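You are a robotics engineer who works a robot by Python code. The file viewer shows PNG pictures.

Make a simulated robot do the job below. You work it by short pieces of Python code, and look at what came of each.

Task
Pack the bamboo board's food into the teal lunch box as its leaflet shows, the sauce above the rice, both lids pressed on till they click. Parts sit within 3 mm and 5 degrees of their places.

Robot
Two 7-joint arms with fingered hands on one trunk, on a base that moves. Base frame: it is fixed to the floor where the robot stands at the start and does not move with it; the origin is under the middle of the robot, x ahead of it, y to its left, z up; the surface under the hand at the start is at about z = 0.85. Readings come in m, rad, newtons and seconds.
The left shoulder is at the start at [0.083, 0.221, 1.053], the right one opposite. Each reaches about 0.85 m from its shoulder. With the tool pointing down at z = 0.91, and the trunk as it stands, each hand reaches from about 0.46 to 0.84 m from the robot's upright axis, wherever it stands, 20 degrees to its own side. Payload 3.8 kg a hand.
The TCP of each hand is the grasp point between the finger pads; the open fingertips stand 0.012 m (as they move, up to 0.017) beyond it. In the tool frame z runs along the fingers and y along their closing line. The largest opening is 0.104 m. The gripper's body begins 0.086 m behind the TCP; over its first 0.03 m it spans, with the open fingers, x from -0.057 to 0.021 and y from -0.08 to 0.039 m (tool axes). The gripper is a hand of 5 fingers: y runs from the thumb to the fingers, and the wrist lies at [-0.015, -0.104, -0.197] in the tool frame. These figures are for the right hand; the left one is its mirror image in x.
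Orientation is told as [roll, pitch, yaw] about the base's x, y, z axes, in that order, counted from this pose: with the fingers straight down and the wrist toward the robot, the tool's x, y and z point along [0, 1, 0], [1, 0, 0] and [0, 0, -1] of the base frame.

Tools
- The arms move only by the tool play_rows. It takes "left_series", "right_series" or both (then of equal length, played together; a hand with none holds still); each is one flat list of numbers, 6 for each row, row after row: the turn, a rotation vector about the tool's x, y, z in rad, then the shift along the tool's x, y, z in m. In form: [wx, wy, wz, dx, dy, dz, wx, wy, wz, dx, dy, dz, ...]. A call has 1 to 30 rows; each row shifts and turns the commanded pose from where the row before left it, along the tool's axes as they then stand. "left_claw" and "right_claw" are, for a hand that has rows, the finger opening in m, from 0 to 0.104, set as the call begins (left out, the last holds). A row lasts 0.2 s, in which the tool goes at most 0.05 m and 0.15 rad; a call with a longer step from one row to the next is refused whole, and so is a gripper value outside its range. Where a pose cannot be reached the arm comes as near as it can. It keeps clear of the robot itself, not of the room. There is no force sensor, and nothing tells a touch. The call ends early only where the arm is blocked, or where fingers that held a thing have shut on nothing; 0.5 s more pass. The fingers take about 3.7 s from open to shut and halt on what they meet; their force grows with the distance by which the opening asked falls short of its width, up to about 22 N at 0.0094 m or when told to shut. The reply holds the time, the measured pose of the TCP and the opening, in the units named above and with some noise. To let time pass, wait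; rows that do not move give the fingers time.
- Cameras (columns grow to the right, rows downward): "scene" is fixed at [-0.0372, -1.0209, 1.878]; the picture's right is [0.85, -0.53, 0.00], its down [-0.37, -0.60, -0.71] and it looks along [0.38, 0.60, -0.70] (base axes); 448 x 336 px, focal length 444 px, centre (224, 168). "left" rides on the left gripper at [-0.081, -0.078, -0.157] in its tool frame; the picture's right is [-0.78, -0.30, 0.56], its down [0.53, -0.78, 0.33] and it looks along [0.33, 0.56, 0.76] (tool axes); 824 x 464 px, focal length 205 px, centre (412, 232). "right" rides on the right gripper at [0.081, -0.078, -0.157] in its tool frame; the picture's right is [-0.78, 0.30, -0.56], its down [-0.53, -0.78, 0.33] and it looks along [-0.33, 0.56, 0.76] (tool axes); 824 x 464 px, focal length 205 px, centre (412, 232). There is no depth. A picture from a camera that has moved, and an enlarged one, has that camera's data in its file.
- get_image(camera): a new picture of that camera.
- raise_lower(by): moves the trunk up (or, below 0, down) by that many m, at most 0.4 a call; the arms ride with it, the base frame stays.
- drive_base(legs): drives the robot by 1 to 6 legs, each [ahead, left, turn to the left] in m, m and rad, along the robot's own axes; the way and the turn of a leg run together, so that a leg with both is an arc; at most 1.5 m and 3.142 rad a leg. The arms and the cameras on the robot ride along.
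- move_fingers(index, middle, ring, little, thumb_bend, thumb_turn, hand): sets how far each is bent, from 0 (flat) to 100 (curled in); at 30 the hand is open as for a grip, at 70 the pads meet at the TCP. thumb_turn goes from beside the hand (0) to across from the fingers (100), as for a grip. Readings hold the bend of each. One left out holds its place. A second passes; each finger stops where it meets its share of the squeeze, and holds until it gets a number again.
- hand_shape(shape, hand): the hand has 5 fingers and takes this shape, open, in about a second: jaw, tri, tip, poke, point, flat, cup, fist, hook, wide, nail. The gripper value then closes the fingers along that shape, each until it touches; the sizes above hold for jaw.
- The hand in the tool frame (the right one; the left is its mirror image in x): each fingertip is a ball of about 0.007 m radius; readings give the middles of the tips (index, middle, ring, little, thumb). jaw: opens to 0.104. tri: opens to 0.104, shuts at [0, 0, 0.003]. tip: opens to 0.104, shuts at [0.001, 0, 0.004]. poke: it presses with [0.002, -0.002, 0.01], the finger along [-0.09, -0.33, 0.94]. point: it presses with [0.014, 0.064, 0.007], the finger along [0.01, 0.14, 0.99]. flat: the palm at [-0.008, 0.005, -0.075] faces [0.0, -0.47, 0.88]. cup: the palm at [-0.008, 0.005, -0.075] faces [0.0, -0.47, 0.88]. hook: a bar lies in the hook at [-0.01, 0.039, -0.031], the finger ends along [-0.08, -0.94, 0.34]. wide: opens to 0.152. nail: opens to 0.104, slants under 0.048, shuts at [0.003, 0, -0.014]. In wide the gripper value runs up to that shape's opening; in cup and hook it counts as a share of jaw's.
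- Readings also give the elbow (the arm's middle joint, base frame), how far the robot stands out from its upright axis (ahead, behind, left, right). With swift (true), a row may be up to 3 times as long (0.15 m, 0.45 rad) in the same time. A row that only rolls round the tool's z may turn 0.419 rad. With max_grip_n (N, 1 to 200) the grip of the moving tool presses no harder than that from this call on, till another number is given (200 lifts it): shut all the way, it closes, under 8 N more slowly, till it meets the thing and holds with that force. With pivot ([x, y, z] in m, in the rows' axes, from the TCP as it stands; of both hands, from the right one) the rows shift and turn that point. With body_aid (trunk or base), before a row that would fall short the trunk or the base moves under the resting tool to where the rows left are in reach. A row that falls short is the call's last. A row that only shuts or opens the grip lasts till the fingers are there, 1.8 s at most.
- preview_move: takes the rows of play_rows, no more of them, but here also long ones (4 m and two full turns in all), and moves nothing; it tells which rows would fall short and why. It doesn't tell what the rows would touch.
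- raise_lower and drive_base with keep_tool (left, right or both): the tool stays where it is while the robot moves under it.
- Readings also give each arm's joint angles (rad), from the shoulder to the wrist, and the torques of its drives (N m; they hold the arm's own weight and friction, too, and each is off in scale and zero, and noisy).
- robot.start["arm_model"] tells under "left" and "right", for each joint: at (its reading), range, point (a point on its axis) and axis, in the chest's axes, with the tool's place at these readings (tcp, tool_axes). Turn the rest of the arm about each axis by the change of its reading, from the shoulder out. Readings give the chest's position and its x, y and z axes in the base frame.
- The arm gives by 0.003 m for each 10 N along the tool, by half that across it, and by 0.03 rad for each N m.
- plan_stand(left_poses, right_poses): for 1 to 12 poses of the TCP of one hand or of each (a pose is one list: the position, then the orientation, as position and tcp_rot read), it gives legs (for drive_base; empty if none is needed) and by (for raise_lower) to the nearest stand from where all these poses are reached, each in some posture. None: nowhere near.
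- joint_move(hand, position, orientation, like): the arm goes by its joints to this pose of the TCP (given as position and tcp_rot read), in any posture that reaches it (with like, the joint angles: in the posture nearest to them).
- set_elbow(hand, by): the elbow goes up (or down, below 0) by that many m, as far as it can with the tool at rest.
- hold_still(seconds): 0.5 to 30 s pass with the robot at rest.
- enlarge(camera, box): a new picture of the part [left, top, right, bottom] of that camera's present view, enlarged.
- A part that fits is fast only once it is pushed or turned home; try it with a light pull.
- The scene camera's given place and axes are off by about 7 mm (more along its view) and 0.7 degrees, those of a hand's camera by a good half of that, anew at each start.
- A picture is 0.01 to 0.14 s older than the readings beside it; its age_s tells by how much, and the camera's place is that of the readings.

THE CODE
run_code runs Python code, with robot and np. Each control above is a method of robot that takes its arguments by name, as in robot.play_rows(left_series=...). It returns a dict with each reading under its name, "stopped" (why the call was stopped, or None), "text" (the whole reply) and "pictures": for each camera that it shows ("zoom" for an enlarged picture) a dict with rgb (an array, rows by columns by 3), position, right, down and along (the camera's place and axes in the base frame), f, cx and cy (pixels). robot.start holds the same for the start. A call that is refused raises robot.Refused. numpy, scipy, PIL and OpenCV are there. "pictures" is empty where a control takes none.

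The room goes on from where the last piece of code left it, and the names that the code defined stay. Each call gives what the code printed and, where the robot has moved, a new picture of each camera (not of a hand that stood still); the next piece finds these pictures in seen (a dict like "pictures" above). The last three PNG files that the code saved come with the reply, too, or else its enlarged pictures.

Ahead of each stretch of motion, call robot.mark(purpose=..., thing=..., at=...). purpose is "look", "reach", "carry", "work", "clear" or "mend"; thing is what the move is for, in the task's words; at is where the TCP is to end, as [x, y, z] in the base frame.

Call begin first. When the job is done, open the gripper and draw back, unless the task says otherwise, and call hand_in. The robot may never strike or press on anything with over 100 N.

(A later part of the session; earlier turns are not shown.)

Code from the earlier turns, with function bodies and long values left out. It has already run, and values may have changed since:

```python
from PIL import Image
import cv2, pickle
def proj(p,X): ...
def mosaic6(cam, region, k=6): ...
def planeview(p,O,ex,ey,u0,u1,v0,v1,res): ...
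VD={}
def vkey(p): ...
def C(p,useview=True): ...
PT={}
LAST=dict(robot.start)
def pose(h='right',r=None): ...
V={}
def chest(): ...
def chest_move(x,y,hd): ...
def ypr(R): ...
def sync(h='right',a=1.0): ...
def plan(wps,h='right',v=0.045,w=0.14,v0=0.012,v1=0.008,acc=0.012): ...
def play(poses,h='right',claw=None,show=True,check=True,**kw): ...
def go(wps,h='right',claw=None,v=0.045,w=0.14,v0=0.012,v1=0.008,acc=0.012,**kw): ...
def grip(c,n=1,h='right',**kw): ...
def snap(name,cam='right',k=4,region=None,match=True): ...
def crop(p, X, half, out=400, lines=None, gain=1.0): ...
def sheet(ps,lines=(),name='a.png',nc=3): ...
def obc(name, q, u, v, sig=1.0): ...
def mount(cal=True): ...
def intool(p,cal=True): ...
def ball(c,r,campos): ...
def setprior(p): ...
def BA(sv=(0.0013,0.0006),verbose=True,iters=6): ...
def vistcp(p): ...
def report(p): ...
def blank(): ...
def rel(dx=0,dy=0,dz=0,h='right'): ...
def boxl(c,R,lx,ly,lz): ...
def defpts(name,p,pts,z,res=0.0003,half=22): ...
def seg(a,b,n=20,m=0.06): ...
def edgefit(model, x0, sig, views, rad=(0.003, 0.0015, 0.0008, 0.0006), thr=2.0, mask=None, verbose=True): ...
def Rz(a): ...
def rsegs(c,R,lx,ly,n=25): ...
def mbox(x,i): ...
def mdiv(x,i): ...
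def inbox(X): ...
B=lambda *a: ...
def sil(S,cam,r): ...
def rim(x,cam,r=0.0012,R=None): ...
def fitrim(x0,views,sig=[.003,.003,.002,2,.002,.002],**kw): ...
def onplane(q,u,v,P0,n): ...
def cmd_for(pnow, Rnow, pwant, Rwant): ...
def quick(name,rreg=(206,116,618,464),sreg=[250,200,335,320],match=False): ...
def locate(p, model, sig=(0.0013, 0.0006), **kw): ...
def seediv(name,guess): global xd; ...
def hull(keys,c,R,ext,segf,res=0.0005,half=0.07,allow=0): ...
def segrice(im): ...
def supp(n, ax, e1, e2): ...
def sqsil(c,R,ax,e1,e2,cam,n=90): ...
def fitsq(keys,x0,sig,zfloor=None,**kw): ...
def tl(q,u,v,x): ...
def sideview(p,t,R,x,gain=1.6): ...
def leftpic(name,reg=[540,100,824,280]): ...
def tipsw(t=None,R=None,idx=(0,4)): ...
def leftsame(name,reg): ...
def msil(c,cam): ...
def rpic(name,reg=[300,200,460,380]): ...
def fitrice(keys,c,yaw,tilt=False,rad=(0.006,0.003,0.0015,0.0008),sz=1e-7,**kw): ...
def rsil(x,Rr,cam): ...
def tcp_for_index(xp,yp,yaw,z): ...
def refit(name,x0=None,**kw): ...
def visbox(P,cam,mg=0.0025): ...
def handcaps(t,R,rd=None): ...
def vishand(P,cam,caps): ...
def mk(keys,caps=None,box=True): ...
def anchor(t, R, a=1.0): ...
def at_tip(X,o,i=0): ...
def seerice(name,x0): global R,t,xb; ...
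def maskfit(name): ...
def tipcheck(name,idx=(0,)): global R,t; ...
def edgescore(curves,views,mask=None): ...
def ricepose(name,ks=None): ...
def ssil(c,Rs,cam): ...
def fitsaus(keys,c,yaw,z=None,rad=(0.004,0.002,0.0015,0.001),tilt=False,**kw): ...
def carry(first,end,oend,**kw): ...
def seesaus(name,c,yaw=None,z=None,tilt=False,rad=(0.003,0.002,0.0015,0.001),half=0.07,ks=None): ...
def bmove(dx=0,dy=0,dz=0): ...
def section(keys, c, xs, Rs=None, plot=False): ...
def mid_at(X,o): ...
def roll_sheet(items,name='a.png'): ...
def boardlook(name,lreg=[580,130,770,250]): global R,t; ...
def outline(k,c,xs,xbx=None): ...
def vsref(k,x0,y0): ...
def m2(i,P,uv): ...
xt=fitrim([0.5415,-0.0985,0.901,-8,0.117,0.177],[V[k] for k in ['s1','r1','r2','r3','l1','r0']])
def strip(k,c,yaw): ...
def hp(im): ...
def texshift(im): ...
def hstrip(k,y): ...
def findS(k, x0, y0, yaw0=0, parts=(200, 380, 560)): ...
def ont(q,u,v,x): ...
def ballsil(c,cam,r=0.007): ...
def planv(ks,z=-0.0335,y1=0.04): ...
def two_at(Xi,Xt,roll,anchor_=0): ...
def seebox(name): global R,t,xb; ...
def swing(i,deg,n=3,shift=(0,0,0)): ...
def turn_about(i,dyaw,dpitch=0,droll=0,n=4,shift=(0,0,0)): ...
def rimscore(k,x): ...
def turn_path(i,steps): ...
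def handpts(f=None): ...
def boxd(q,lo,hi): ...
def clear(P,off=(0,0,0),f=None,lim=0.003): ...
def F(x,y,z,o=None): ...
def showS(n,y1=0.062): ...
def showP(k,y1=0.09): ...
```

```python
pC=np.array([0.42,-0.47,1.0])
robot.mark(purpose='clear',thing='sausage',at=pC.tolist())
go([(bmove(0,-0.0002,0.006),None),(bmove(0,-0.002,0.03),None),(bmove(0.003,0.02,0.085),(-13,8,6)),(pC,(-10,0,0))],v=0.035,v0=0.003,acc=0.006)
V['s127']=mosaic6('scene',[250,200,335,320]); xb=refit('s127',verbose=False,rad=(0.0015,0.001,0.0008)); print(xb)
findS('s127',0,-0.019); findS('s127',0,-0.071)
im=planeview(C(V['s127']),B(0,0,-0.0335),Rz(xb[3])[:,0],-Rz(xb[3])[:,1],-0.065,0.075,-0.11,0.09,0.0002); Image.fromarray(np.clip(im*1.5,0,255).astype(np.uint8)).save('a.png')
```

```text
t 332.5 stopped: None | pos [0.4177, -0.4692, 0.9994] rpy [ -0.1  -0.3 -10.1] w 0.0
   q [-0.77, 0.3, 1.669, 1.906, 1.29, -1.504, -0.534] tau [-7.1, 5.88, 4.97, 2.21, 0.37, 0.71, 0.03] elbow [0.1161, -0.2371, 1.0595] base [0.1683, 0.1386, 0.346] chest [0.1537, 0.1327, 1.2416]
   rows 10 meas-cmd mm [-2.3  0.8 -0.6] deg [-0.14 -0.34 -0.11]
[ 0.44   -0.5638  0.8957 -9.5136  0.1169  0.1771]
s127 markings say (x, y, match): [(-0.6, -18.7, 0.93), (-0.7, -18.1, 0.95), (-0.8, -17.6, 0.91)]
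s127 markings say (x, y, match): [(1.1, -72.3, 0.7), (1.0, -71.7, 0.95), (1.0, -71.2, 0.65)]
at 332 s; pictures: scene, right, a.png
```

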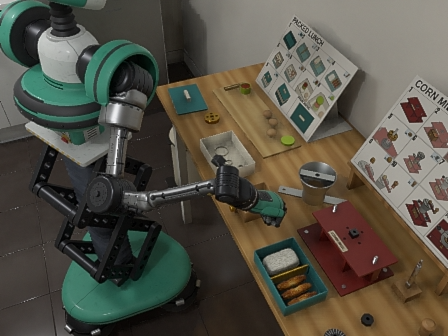

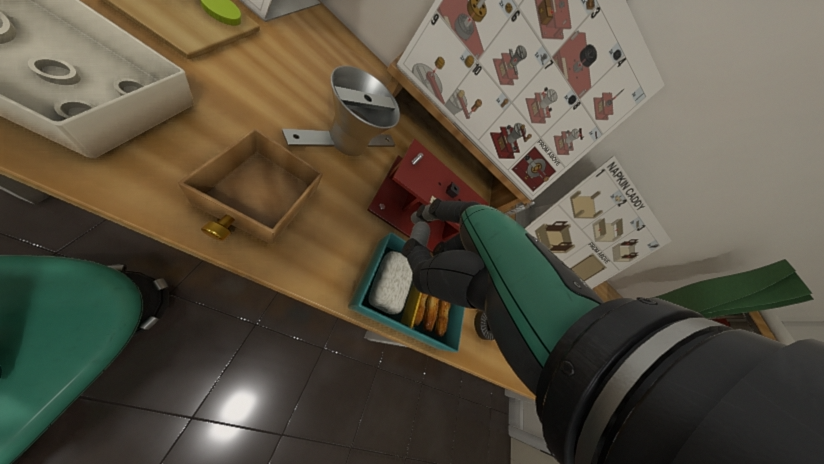

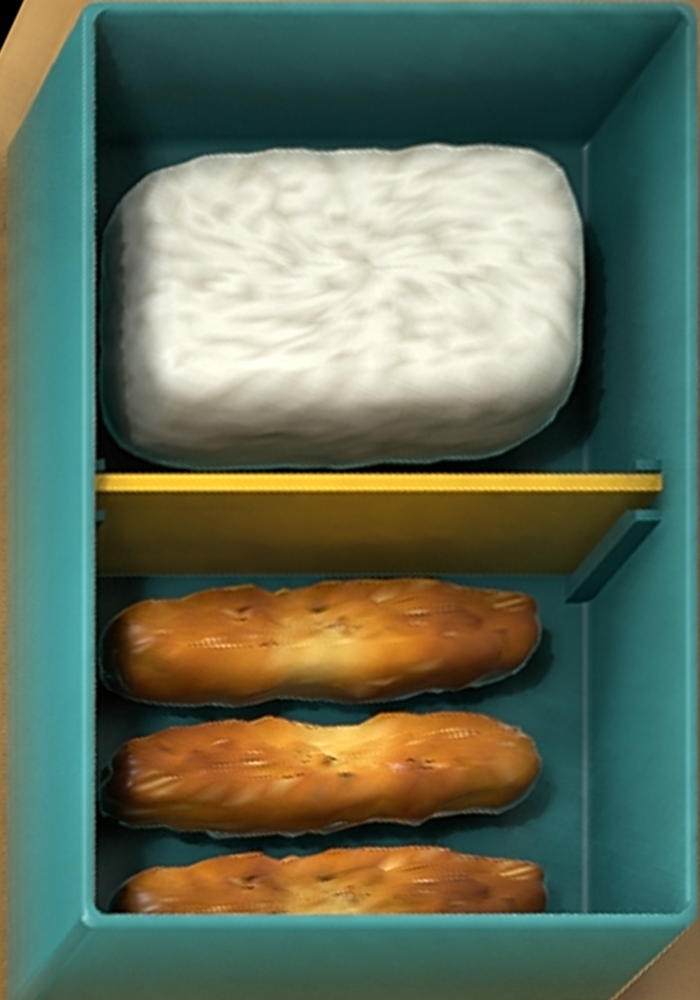

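```python
import inspect
s=mosaic6('scene',[0,0,448,336],k=3) if False else None
p=snap('s128','scene',k=3)
Image.fromarray(p['rgb']).save('a.png')
pl=robot.get_image(camera='left')['pictures']['left']; pr=robot.get_image(camera='right')['pictures']['right']
Image.fromarray(np.vstack([pl['rgb'],pr['rgb']])).save('b.png')
print({k:v for k,v in LAST.items() if k!='text'})
print(list(V.keys()))
```

```text
, -0.2553], [0.0, 1.0, 0.0], [0.2553, 0.0, 0.9669]]', 'clock': 0.0, 'left_position': [0.4745, 0.1162, 1.1263], 'left_tcp_rot': [0.001, 0.0, -0.002], 'left_gripper_width': 0.1039, 'left_shape': 'jaw', 'left_bend': [30.0, 30.0, 30.0, 30.0, 30.0, 97.0], 'left_fingertips': [[-0.0061, 0.0578, 0.0028], [0.0112, 0.0586, 0.0042], [0.0281, 0.0597, 0.0004], [0.0426, 0.0572, -0.0186], [0.0, -0.0593, 0.0021]], 'left_joint angles': [2.025, 0.665, -0.925, 1.92, 1.337, -2.011, 1.087], 'left_joint torques': [14.48, -0.83, 6.8, -1.15, -1.03, 0.32, 0.17], 'left_elbow': [0.3206, 0.3842, 1.1174], 'right_position': [0.37, -0.3402, 1.0932], 'right_tcp_rot': [0.0, 0.001, 0.0], 'right_gripper_width': 0.1038, 'right_shape': 'jaw', 'right_bend': [30.0, 30.0, 30.0, 30.0, 30.0, 97.0], 'right_fingertips': [[0.0062, 0.058, 0.0029], [-0.011, 0.0587, 0.004], [-0.0283, 0.0592, -0.0002], [-0.0426, 0.0569, -0.0183], [0.0, -0.0592, 0.0022]], 'right_joint angles': [1.164, 2.138, -0.223, 2.227, 2.061, -1.306, 0.45], 'right_joint torques': [3.21, 3.77, 4.33, -3.65, -0.25, 0.69, -0.01], 'right_elbow': [-0.0184, -0.4735, 1.1677], 'trunk travel left (down, up)': [-0.142, 0.314], 'robot x, y, heading': [0.0015, 0.0006, 0.001], 'stands out': [0.551, 0.316, 0.459, 0.549], 'chest position': [0.0456, -0.0007, 1.0625], 'chest axes': [[0.9669, 0.0, -0.2553], [0.0, 1.0, 0.0], [0.2553, 0.0, 0.9669]], 'pictures': {...}, 'arm_model':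 {'left': {'at': [2.02493, 0.66514, -0.92468, 1.92004, 1.33779, -2.0101, 1.08769], 'range': [[-1.15192, 2.96706], [-0.40143, 2.56563], [-2.56563, 2.56563], [0.03491, 2.51327], [-2.86234, 2.86234], [-2.00713, 2.00713], [-3.00197, 3.00197]], 'point': [[0.0397, 0.1521, 0.0002], [0.0397, 0.2211, 0.0002], [0.1016, 0.2752, 0.0304], [0.2514, 0.3828, 0.1234], [0.2651, 0.3095, 0.203], [0.2486, 0.1307, 0.3353], [0.2918, 0.1307, 0.3013]], 'axis': [[0.0, -1.0, 0.0], [-0.4389, 0.0, 0.8985], [-0.707, -0.6172, -0.3453], [0.6843, -0.4737, -0.5544], [0.0741, 0.8015, -0.5934], [-0.5478, -0.4646, -0.6958], [-0.7857, 0.0, 0.6186]], 'slides': [False, False, False, False, False, False, False], 'tcp': [0.3999, 0.1157, 0.1713], 'tool_axes': [[0.0, 1.0, 0.0], [0.9669, 0.0, 0.2552], [0.2552, 0.0, -0.9669]]}, 'right': {'at': [1.16379, 2.13873, -0.22393, 2.22704, 2.06106, -1.30568, 0.45012], 'range': [[-1.15192, 2.96706], [-0.40143, 2.56563], [-2.56563, 2.56563], [0.03491, 2.51327], [-2.86234, 2.86234], [-2.00713, 2.00713], [-3.00197, 3.00197]], 'point': [[0.0397, -0.152, 0.0002], [0.0397, -0.2211, 0.0002], [-0.0036, -0.2949, 0.0189], [-0.0881, -0.4708, 0.0867], [-0.0116, -0.4486, 0.1612], [0.1542, -0.355, 0.2773], [0.1974, -0.355, 0.2433]], 'axis': [[0.0, -1.0, 0.0], [-0.3957, 0.0, -0.9184], [-0.494, -0.843, 0.2129], [-0.667, 0.5245, 0.5291], [0.7433, 0.4197, 0.5209], [0.2689, -0.9005, 0.3418], [0.7859, 0.0, -0.6183]], 'slides': [False, False, False, False, False, False, False], 'tcp': [0.3056, -0.34, 0.1133], 'tool_axes': [[0.0002, 1.0, 0.0002], [0.9668, -0.0002, 0.2555], [0.2555, 0.0001, -0.9668]]}}}}, 'left': {'position': array([0.3977, 0.0352, 1.2827]), 'right': array([-0.2955, -0.7752, -0.5584]), 'down': array([-0.7767,  0.5352, -0.3321]), 'along': array([ 0.5562,  0.3356, -0.7603]), 'f': 205.1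, 'cx': 412.0, 'cy': 232.0, 'age_s': 0.033, 'rgb': array([[[158, 154, 145],
        [154, 151, 143],
        [151, 149, 141],
        ...,
        [ 59,  18,  14],
        [ 60,  19,  15],
        [ 62,  19,  16]],

       [[152, 149, 139],
        [152, 149, 140],
        [150, 148, 139],
        ...,
        [ 60,  17,  13],
        [ 60,  17,  13],
        [ 62,  18,  14]],

       [[152, 150, 140],
        [151, 149, 140],
        [150, 148, 139],
        ...,
        [ 61,  17,  13],
        [ 63,  18,  14],
        [ 62,  17,  14]],

       ...,

       [[ 27,  27,  26],
        [ 27,  27,  27],
        [ 27,  26,  26],
        ...,
        [ 57,  55,  51],
        [ 56,  53,  51],
        [ 56,  52,  50]],

       [[ 26,  26,  25],
        [ 26,  26,  26],
        [ 26,  26,  26],
        ...,
        [ 59,  56,  53],
        [ 56,  53,  50],
        [ 56,  52,  50]],

       [[ 26,  27,  25],
        [ 27,  27,  26],
        [ 28,  28,  28],
        ...,
        [ 56,  52,  49],
        [ 57,  53,  50],
        [ 55,  50,  49]]], shape=(464, 824, 3), dtype=uint8)}}, 'arm_model': {'left': {'at': [2.02493, 0.66514, -0.92468, 1.92004, 1.33779, -2.0101, 1.08769], 'range': [[-1.15192, 2.96706], [-0.40143, 2.56563], [-2.56563, 2.56563], [0.03491, 2.51327], [-2.86234, 2.86234], [-2.00713, 2.00713], [-3.00197, 3.00197]], 'point': [[0.0397, 0.1521, 0.0002], [0.0397, 0.2211, 0.0002], [0.1016, 0.2752, 0.0304], [0.2514, 0.3828, 0.1234], [0.2651, 0.3095, 0.203], [0.2486, 0.1307, 0.3353], [0.2918, 0.1307, 0.3013]], 'axis': [[0.0, -1.0, 0.0], [-0.4389, 0.0, 0.8985], [-0.707, -0.6172, -0.3453], [0.6843, -0.4737, -0.5544], [0.0741, 0.8015, -0.5934], [-0.5478, -0.4646, -0.6958], [-0.7857, 0.0, 0.6186]], 'slides': [False, False, False, False, False, False, False], 'tcp': [0.3999, 0.1157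, 0.1713], 'tool_axes': [[0.0, 1.0, 0.0], [0.9669, 0.0, 0.2552], [0.2552, 0.0, -0.9669]]}, 'right': {'at': [1.16379, 2.13873, -0.22393, 2.22704, 2.06106, -1.30568, 0.45012], 'range': [[-1.15192, 2.96706], [-0.40143, 2.56563], [-2.56563, 2.56563], [0.03491, 2.51327], [-2.86234, 2.86234], [-2.00713, 2.00713], [-3.00197, 3.00197]], 'point': [[0.0397, -0.152, 0.0002], [0.0397, -0.2211, 0.0002], [-0.0036, -0.2949, 0.0189], [-0.0881, -0.4708, 0.0867], [-0.0116, -0.4486, 0.1612], [0.1542, -0.355, 0.2773], [0.1974, -0.355, 0.2433]], 'axis': [[0.0, -1.0, 0.0], [-0.3957, 0.0, -0.9184], [-0.494, -0.843, 0.2129], [-0.667, 0.5245, 0.5291], [0.7433, 0.4197, 0.5209], [0.2689, -0.9005, 0.3418], [0.7859, 0.0, -0.6183]], 'slides': [False, False, False, False, False, False, False], 'tcp': [0.3056, -0.34, 0.1133], 'tool_axes': [[0.0002, 1.0, 0.0002], [0.9668, -0.0002, 0.2555], [0.2555, 0.0001, -0.9668]]}}, "right joints allow a turn about the tool's z of": [1.745, -1.571], 'stopped in row 5 (right hand)': 'the held thing left the tool; the commanded pose is now the measured one', 'stopped in row 2 (right hand)': 'the held thing left the tool; the commanded pose is now the measured one'}
['r1', 'l1', 'r2', 'l2', 's1', 'r3', 'l3', 'r4', 'r5', 'r6', 'r7', 's7', 'l7', 'r8', 's8', 'r9', 's9', 'r10', 's10', 'r11', 's11', 'l0', 'r0', 's0', 'r12', 's12', 'r13', 's13', 'r14', 's14', 'l14', 'r15', 'l15', 's15', 'r16', 'l16', 's16', 'r17', 'l17', 'r18', 'l18', 'r19', 'l19', 's19', 'r21', 'l21', 's21', 'r22', 'r23', 'r24', 'r25', 's25', 'r26', 's26', 'r27', 's27', 'r28', 's28', 'r29', 's29', 'r30', 's30', 'r31', 's31', 'r32', 'r33', 's33', 'r34', 's34', 'r35', 'l35', 'r36', 'l36', 'r37', 'r38', 'l38', 'r39', 's39', 'r40', 's40', 'r41', 's41', 'r42', 's42', 'r43', 's43', 'r44', 's44', 'r45', 's45', 'r46',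 's46', 'r47', 's47', 'r48', 'l48', 'r49', 'r50', 's50', 'r51', 's51', 'r52', 's52', 'r53', 's53', 'r54', 's54', 'r55', 's55', 'r56', 's56', 'r57', 's57', 'r58', 'l58', 'r59', 's59', 'r60', 's60', 'r61', 's61', 'r62', 's62', 'r63', 's63', 'r64', 's64', 'r65', 's65', 'r66', 'r67', 's67', 'r68', 's68', 'r69', 's69', 'r70', 's70', 'r71', 's71', 'r72', 's72', 'r73', 's73', 'r74', 's74', 'r75', 's75', 'r76', 's76', 'r77', 's77', 'r78', 's78', 'r79', 's79', 'r80', 's80', 'r81', 's81', 'r82', 's82', 'r83', 's83', 'r84', 's84', 'r85', 's85', 'r86', 's86', 'r87', 's87', 'r88', 's88', 'r89', 's89', 'r90', 's90', 'r91', 's91', 'r92', 's92', 'r93', 's93', 'r94', 's94', 'r95', 's95', 'r96', 's96', 'r97', 's97', 'r98', 's98', 'r99', 's99', 'r100', 's100', 'r101', 's101', 'r102', 's102', 'r103', 's103', 'r104', 's104', 'r105', 's105', 'r106', 's106', 'r107', 's107', 'r108', 's108', 'r109', 's109', 'r110', 's110', 'r111', 's111', 'r112', 's112', 'r113', 's113', 'r114', 's114', 'r115', 's115', 'r116', 's116', 'r117', 's117', 'r118', 's118', 'r119', 's119', 'r120', 's120', 'r121', 's121', 'r122', 's122', 'r123', 's123', 'r124', 's124', 'r125', 's125', 'r126', 's126', 's127', 's128']
at 332 s; pictures: a.png, b.png
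```

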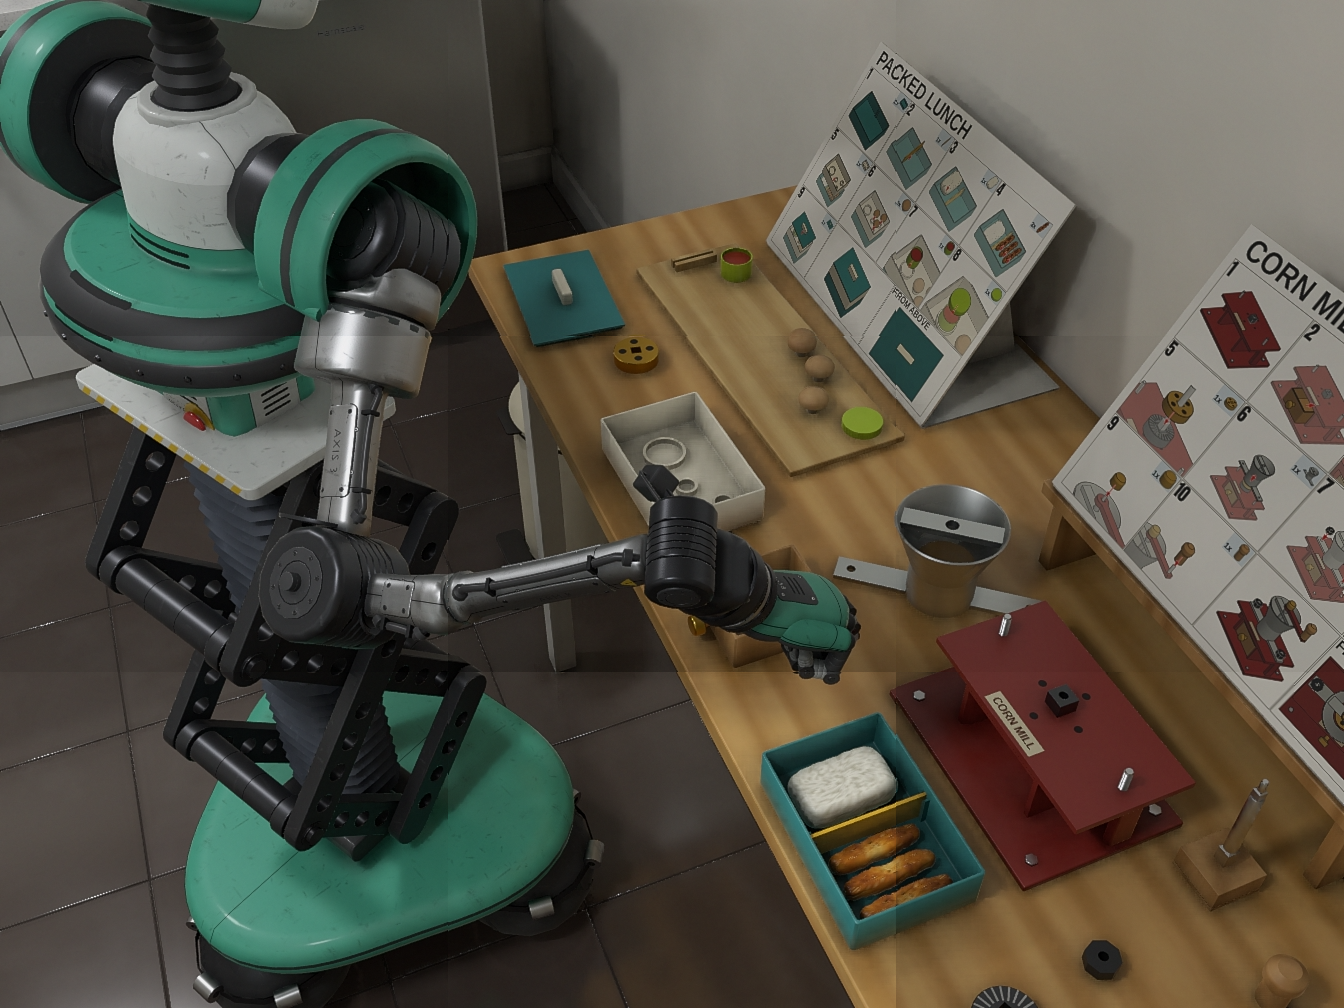

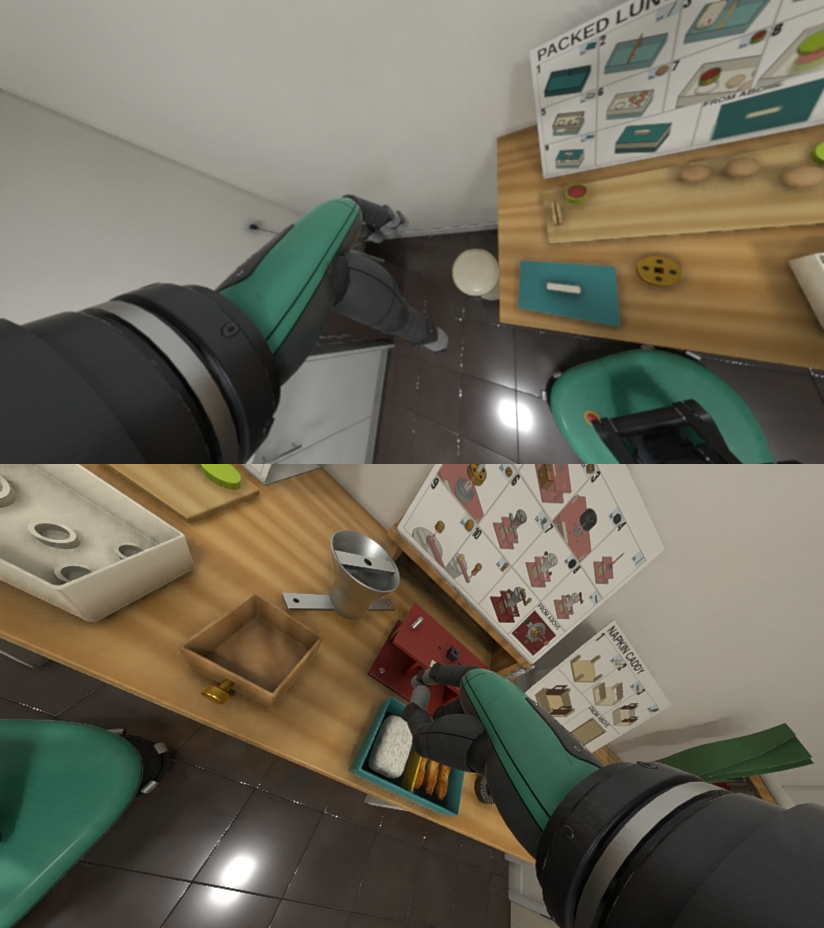

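```python
pl=mosaic6('left',[520,0,824,190]); Image.fromarray(pl['rgb']).save('a.png')
ps=mosaic6('scene',[250,10,365,150]); Image.fromarray(cv2.resize(ps['rgb'],None,fx=1.6,fy=1.6,interpolation=cv2.INTER_CUBIC)).save('b.png')
```

```text
at 332 s; pictures: a.png, b.png
```

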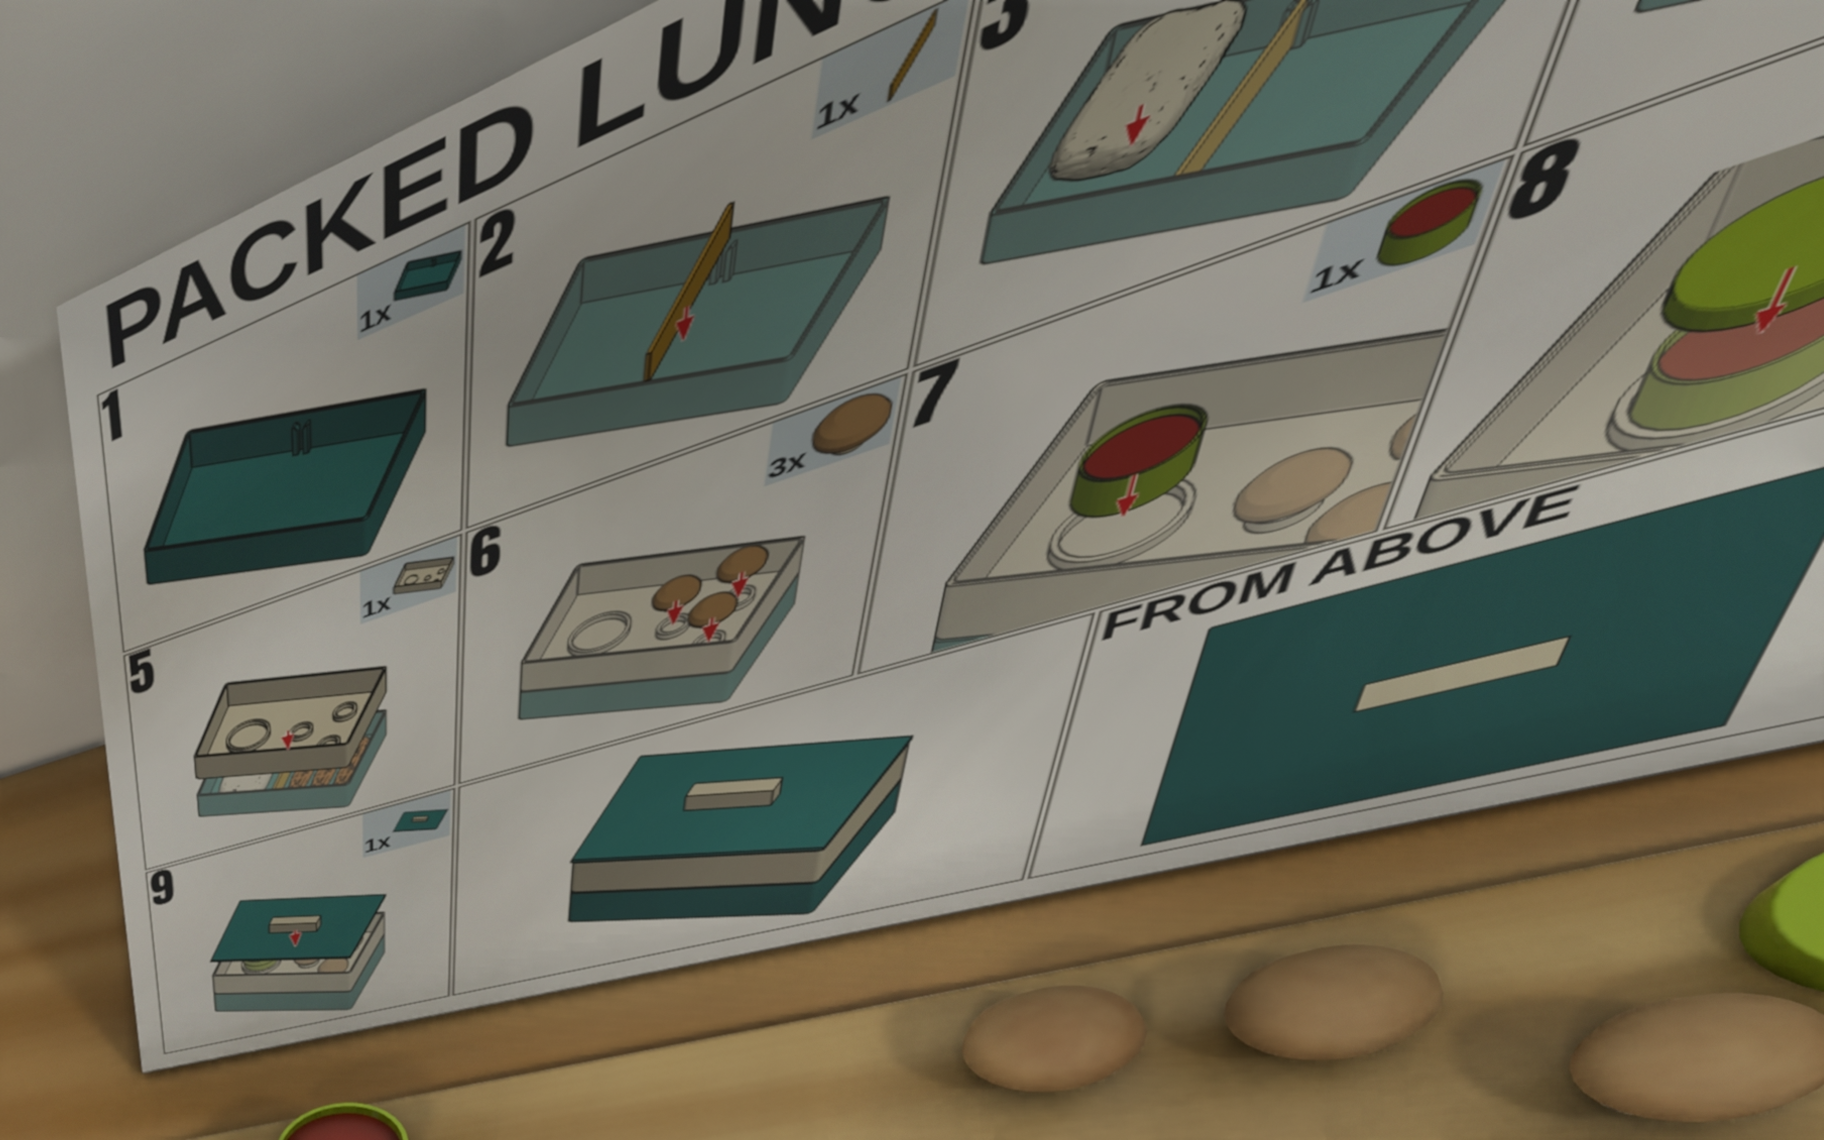

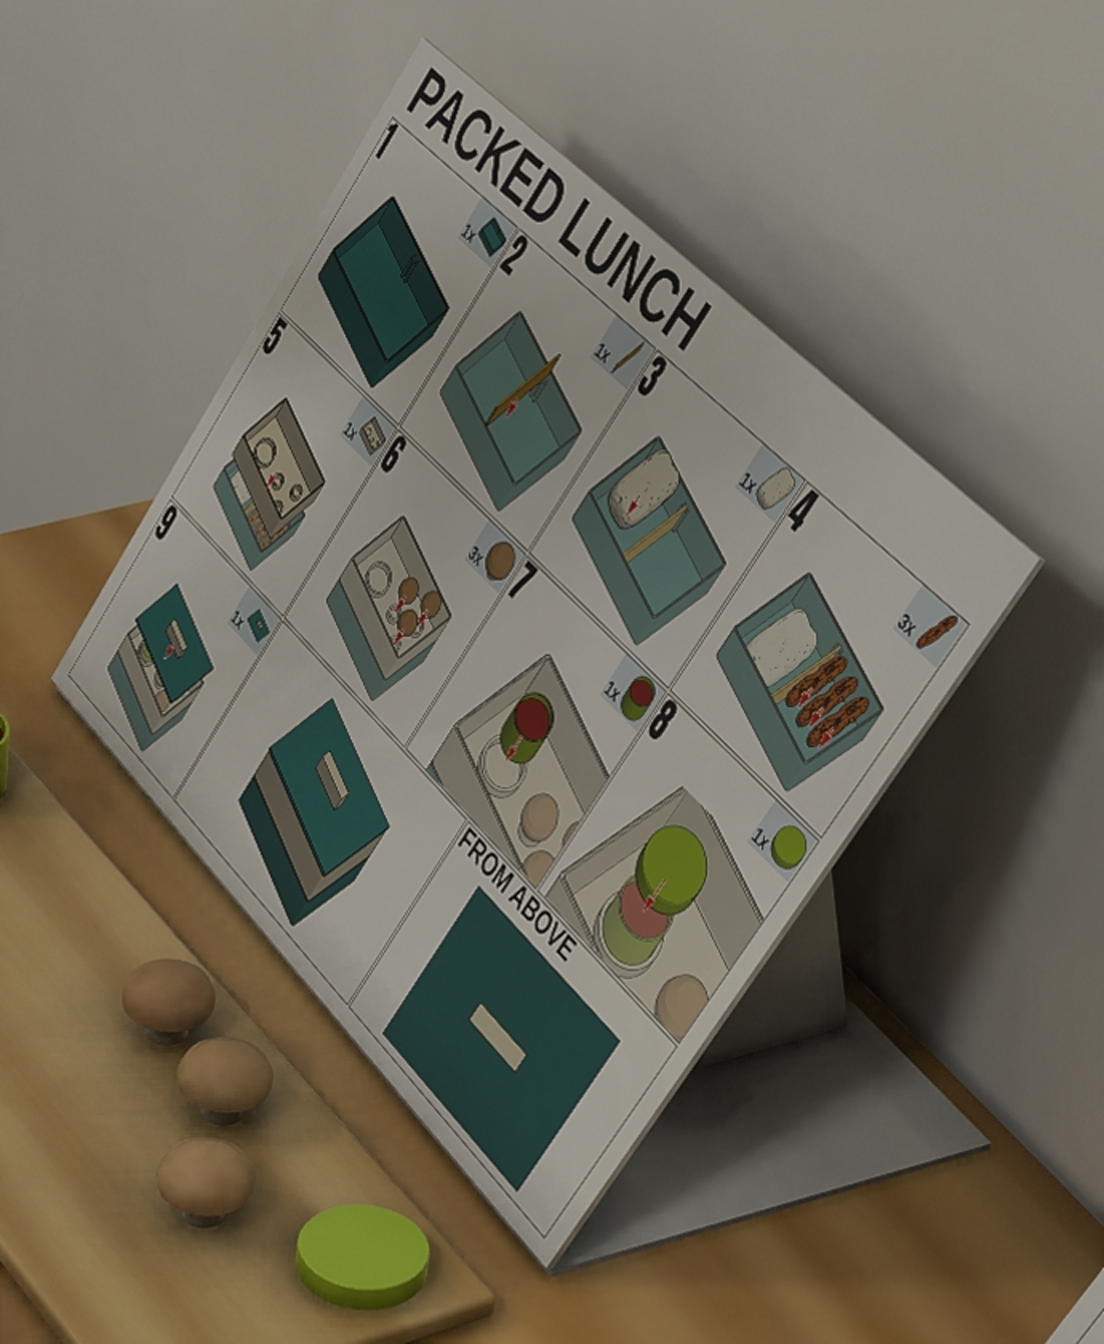

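```python
quick('128')
t,R=pose()
x1=refit('s128',rad=(0.0015,0.001,0.0008,0.0006)); print(x1,xb)
print(ricepose('128',ks=['s128']))
im=planeview(C(V['s128']),B(0,0,-0.02),Rz(xb[3])[:,0],-Rz(xb[3])[:,1],-0.075,0.075,-0.105,0.105,0.00015)
Image.fromarray(np.clip(im*1.6,0,255).astype(np.uint8)).save('b.png')
Image.fromarray(V['s128']['rgb']).resize((1020,1440),Image.BICUBIC).save('c.png')
```

```text
fit n [120] of [120] median mm 0.16
[ 0.44   -0.5638  0.8957 -9.5071  0.1169  0.1771] [ 0.44   -0.5638  0.8957 -9.5136  0.1169  0.1771]
fit n [60] of [90] median mm 0.20
rice [  0.9  45.3 -28.5] 1.6
[ 0.0009  0.0453 -0.0285]
at 332 s; pictures: a.png, b.png, c.png
```

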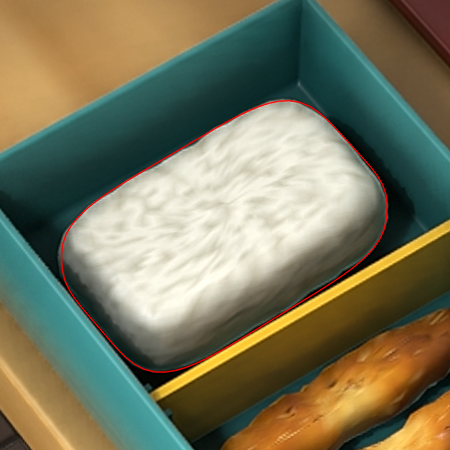

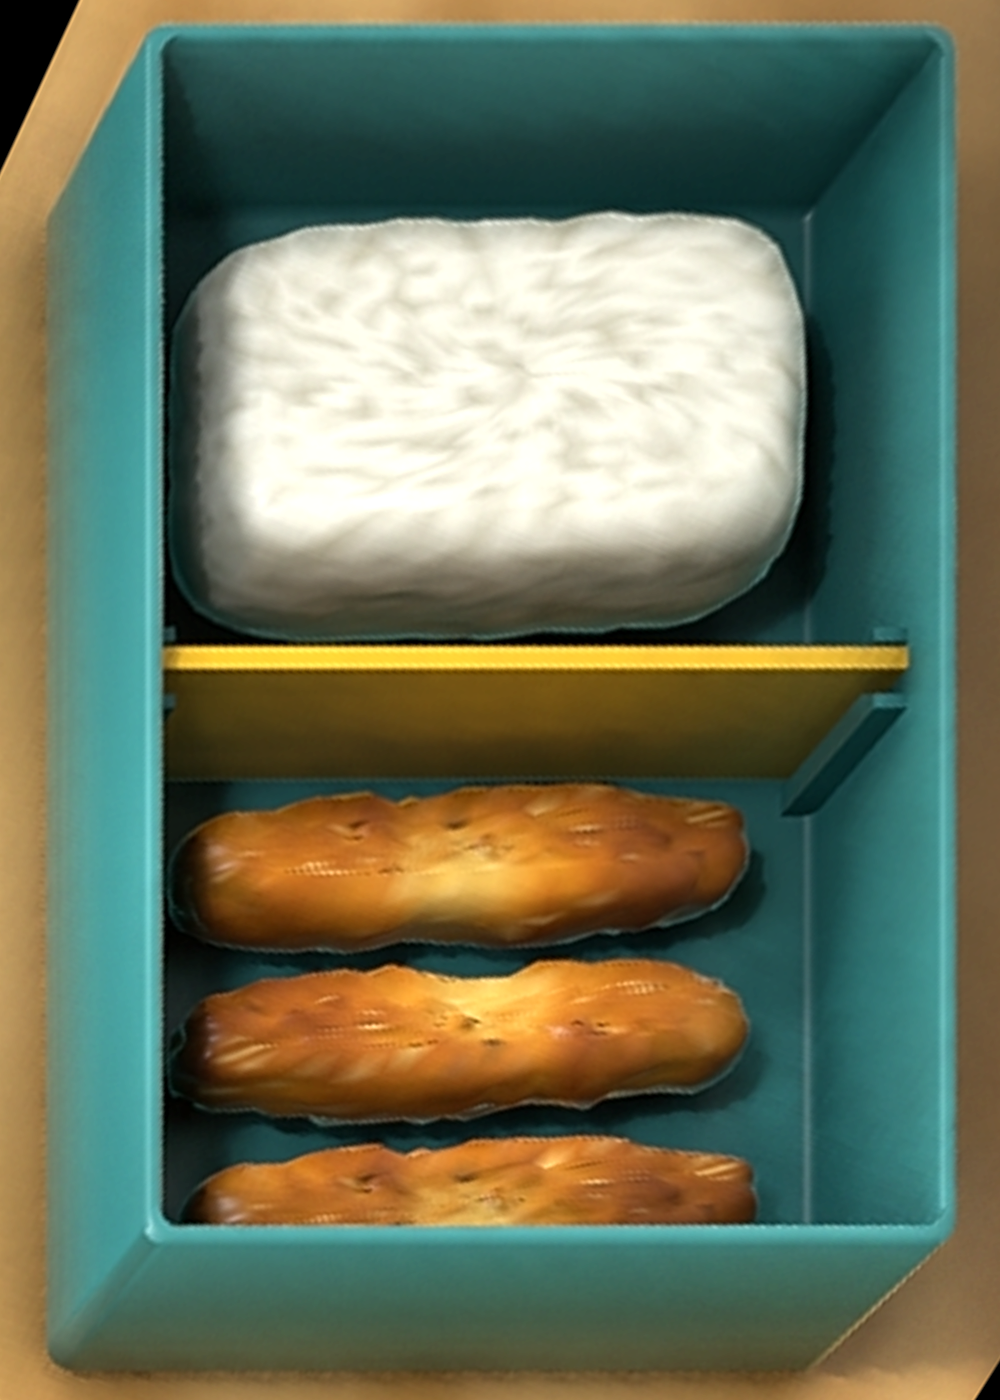

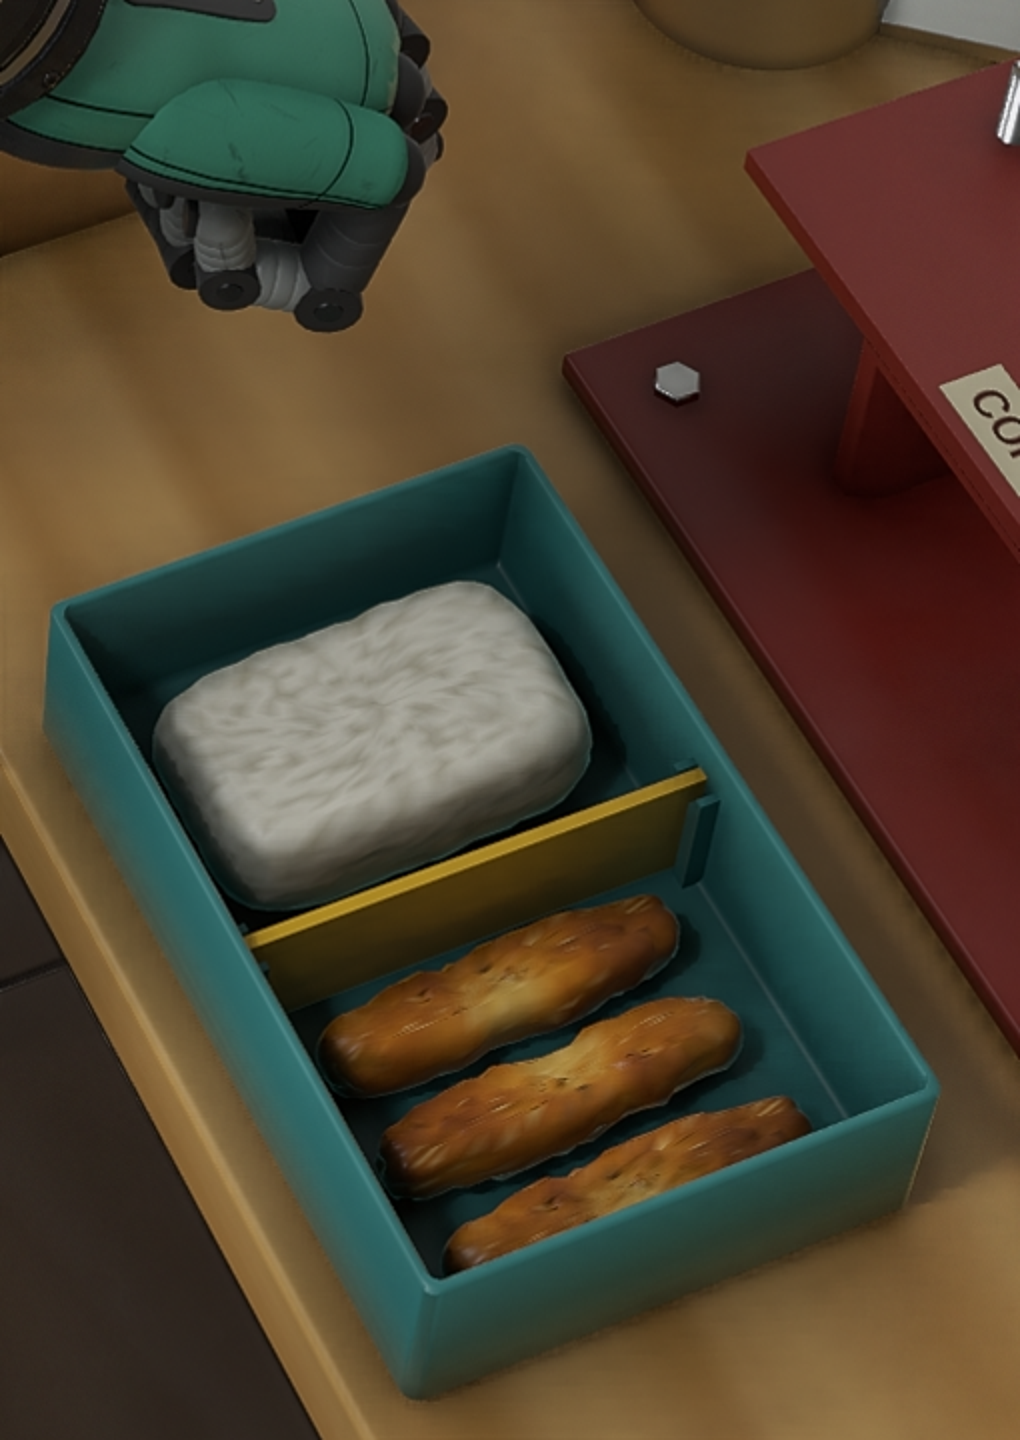

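```python
def vis(X,ks=None,m=10):
    o=[]
    for k in (ks or V):
        p=C(V[k]); d_=(np.array(X)-p['position'])@p['along']
        if d_<0.03: continue
        u,v=proj(p,np.array([X]))[0]; H,W=p['rgb'].shape[:2]
        if m<u<W-m and m<v<H-m:
            dd=p['position']-X; D=np.linalg.norm(dd)
            o.append((k,round(p['f']/d_/1000,2),round(np.degrees(np.arctan2(dd[1],dd[0]))),round(np.degrees(np.arcsin(dd[2]/D))),vkey(V[k]) in VD))
    return o
for nm,X in [('tray',xt[:3]),('cup',[0.812,0.198,0.88]),('glid',[0.769,-0.1325,0.868]),('tlid',[0.6,0.285,0.86])]:
    print(nm,vis(np.array(X)))
print({k:v for k,v in PT.items() if not k.startswith('#')})
```

```text
tray [('r1', np.float64(1.71), -147, 61, True), ('l1', np.float64(1.81), 137, 71, True), ('r2', np.float64(1.85), 158, 82, True), ('l2', np.float64(2.86), 92, 59, True), ('s1', np.float64(1.83), -122, 42, False), ('r3', np.float64(1.98), 96, 80, True), ('r0', np.float64(2.34), -147, 50, True), ('s0', np.float64(1.83), -122, 42, False)]
cup [('r1', np.float64(1.5), -139, 38, True), ('l1', np.float64(1.14), -158, 52, True), ('r2', np.float64(1.48), -141, 52, True), ('l2', np.float64(1.46), 173, 63, True), ('s1', np.float64(1.52), -125, 34, False), ('r3', np.float64(1.45), -144, 58, True), ('l3', np.float64(1.65), 159, 62, True), ('r4', np.float64(1.94), -141, 48, True), ('r5', np.float64(3.9), -176, 59, True), ('r6', np.float64(4.47), -175, 54, True), ('r7', np.float64(2.37), -151, 56, True), ('s7', np.float64(1.52), -125, 34, False), ('l0', np.float64(2.09), -158, 42, True), ('s0', np.float64(1.52), -125, 34, False), ('r14', np.float64(2.67), -135, 35, True), ('s14', np.float64(1.52), -125, 34, False), ('l14', np.float64(2.47), 159, 62, True), ('r16', np.float64(3.33), -140, 33, True), ('r21', np.float64(3.6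), -142, 46, True), ('r35', np.float64(2.83), -128, 36, True), ('r36', np.float64(2.96), -134, 31, True), ('r48', np.float64(3.01), -140, 42, True), ('r49', np.float64(4.54), -140, 42, True), ('r58', np.float64(3.22), 162, 46, True), ('l58', np.float64(2.47), 159, 62, True)]
glid [('r1', np.float64(1.28), -165, 49, True), ('l1', np.float64(1.38), 156, 55, True), ('r2', np.float64(1.34), 168, 62, True), ('l2', np.float64(2.0), 123, 53, True), ('s1', np.float64(1.73), -132, 40, False), ('r3', np.float64(1.39), 151, 64, True), ('r4', np.float64(2.57), 140, 55, True), ('l0', np.float64(2.64), 156, 46, True), ('r0', np.float64(1.59), -165, 38, True), ('s0', np.float64(1.73), -132, 40, False), ('r13', np.float64(3.37), -160, 67, True), ('s13', np.float64(1.73), -132, 40, False), ('r14', np.float64(3.72), 138, 45, True), ('s15', np.float64(1.73), -132, 40, False), ('r16', np.float64(3.52), 132, 38, True), ('s16', np.float64(1.73), -132, 40, False), ('r21', np.float64(2.64), 123, 45, True), ('s21', np.float64(1.73), -132, 40, False), ('r58', np.float64(2.64), 108, 26, True), ('r98', np.float64(2.47), -136, 18, True), ('r128', np.float64(2.59), -150, 31, False)]
tlid [('r1', np.float64(1.97), -119, 42, True), ('l1', np.float64(1.27), -128, 61, True), ('r2', np.float64(1.95), -109, 56, True), ('l2', np.float64(1.61), -143, 81, True), ('s1', np.float64(1.53), -116, 35, False), ('r3', np.float64(1.88), -103, 62, True), ('l3', np.float64(1.74), 164, 83, True), ('r4', np.float64(2.45), -92, 52, True), ('r5', np.float64(4.46), -47, 60, True), ('r6', np.float64(5.21), -48, 55, True), ('r7', np.float64(3.1), -77, 59, True), ('l0', np.float64(2.38), -129, 53, True), ('s0', np.float64(1.53), -116, 35, False), ('r14', np.float64(3.87), -86, 37, True), ('l14', np.float64(2.62), 164, 83, True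), ('r35', np.float64(3.1), -77, 35, True), ('r36', np.float64(3.26), -82, 33, True), ('r48', np.float64(3.54), -76, 42, True), ('r58', np.float64(6.74), -36, 75, True)]
{'g+y': array([0.6228, 0.1416, 0.866 ]), 'g+x': array([0.6323, 0.1196, 0.866 ]), 'g-y': array([0.6102, 0.1099, 0.866 ]), 'g-x': array([0.6008, 0.1324, 0.8656]), 'glid': array([ 0.7685, -0.1324,  0.869 ]), 'tFL': array([ 0.6114, -0.0188,  0.9013]), 'tFR': array([ 0.5869, -0.1944,  0.9013]), 'tNR': array([ 0.471 , -0.1783,  0.9013]), 'tNL': array([ 0.4947, -0.0027,  0.9013]), 'ringS': array([ 0.5465, -0.054 ,  0.8674]), 'ring1': array([ 0.5388, -0.1141,  0.8669]), 'ring2': array([ 0.5588, -0.1572,  0.8672]), 'ring3': array([ 0.5077, -0.1501,  0.8666]), 'hole': array([ 0.6234, -0.3034,  0.855 ]), 'bolt1': array([ 0.5749, -0.4719,  0.8593]), 'bFL': array([ 0.5173, -0.4931,  0.8951]), 'bNR': array([ 0.3734, -0.649 ,  0.8951]), 'redc': array([ 0.5591, -0.4491,  0.8531]), 'dFL': array([ 0.5682, -0.2732,  0.8934]), 'dFR': array([ 0.5521, -0.3635,  0.8949]), 'dNR': array([ 0.4484, -0.3459,  0.8952]), 'hs1': array([ 0.623 , -0.283 ,  0.8559]), 'hs2': array([ 0.6024, -0.3008,  0.8558]), 'redT': array([ 0.7159, -0.4779,  0.9155]), 'lidFR': array([0.6335, 0.1825, 0.8588]), 'lidNR': array([0.5192, 0.2121, 0.8589]), 'divF': array([0.8359, 0.2421, 0.8932]), 'leafTL': array([1.0426, 0.2235, 1.1152]), 'leafBL': array([0.8946, 0.2458, 0.8578]), 'leafBR': array([ 0.8305, -0.1644,  0.8544]), 'leafg1': array([1.0281, 0.2182, 1.0884]), 'leafg2': array([0.8994, 0.2397, 0.8612]), 'leafg3': array([ 0.8347, -0.1562,  0.861 ]), 'leafg4': array([ 0.9217, -0.17  ,  1.0123]), 'leafg5': array([ 0.9785, -0.0787,  1.0886]), 'dTN': array([0.7241, 0.255 , 0.8939]), 'dTF': array([0.8357, 0.2404, 0.894 ]), 'dBN': array([0.7245, 0.2548, 0.8613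]), 'rail': array([0.7491, 0.2451, 0.8719])}
at 332 s; pictures: none, as the robot has not moved
```

```python
snap('r128',match=False); 
t,R=locate(V['r128'],lambda o: rim(xb,o)+rim(xt,o),rad=(0.003,0.0015,0.001,0.0008))
blank()
def T(x,y,z,x_=None):
    x_=xt if x_ is None else x_
    return np.array(x_[:3])+Rz(x_[3])@[x,y,z]
ks=['r2','l2','r3','r0','s1','r128']
sheet([crop(V[k],T(0,0,-0.025),0.12,600,gain=1.2) for k in ks],name='a.png')
sheet([crop(V[k],[0.812,0.198,0.878],0.035,400,gain=1.4) for k in ['r5','r6','r49','r16','r36','r58','r21','l14']],name='b.png',nc=4)
sheet([crop(V[k],[0.769,-0.1325,0.866],0.035,400,gain=1.4) for k in ['r13','r14','r16','r58','r98','r128','s1','l0']],name='c.png',nc=4)
```

```text
fit n [141] of [240] median mm 0.08
seen tcp [ 0.4177 -0.4682  0.9995] [-10.23  -0.47  -0.4 ] | minus cmd [-2.3  1.8 -0.5] [-0.23 -0.47 -0.4 ]
at 332 s; pictures: a.png, b.png, c.png
```

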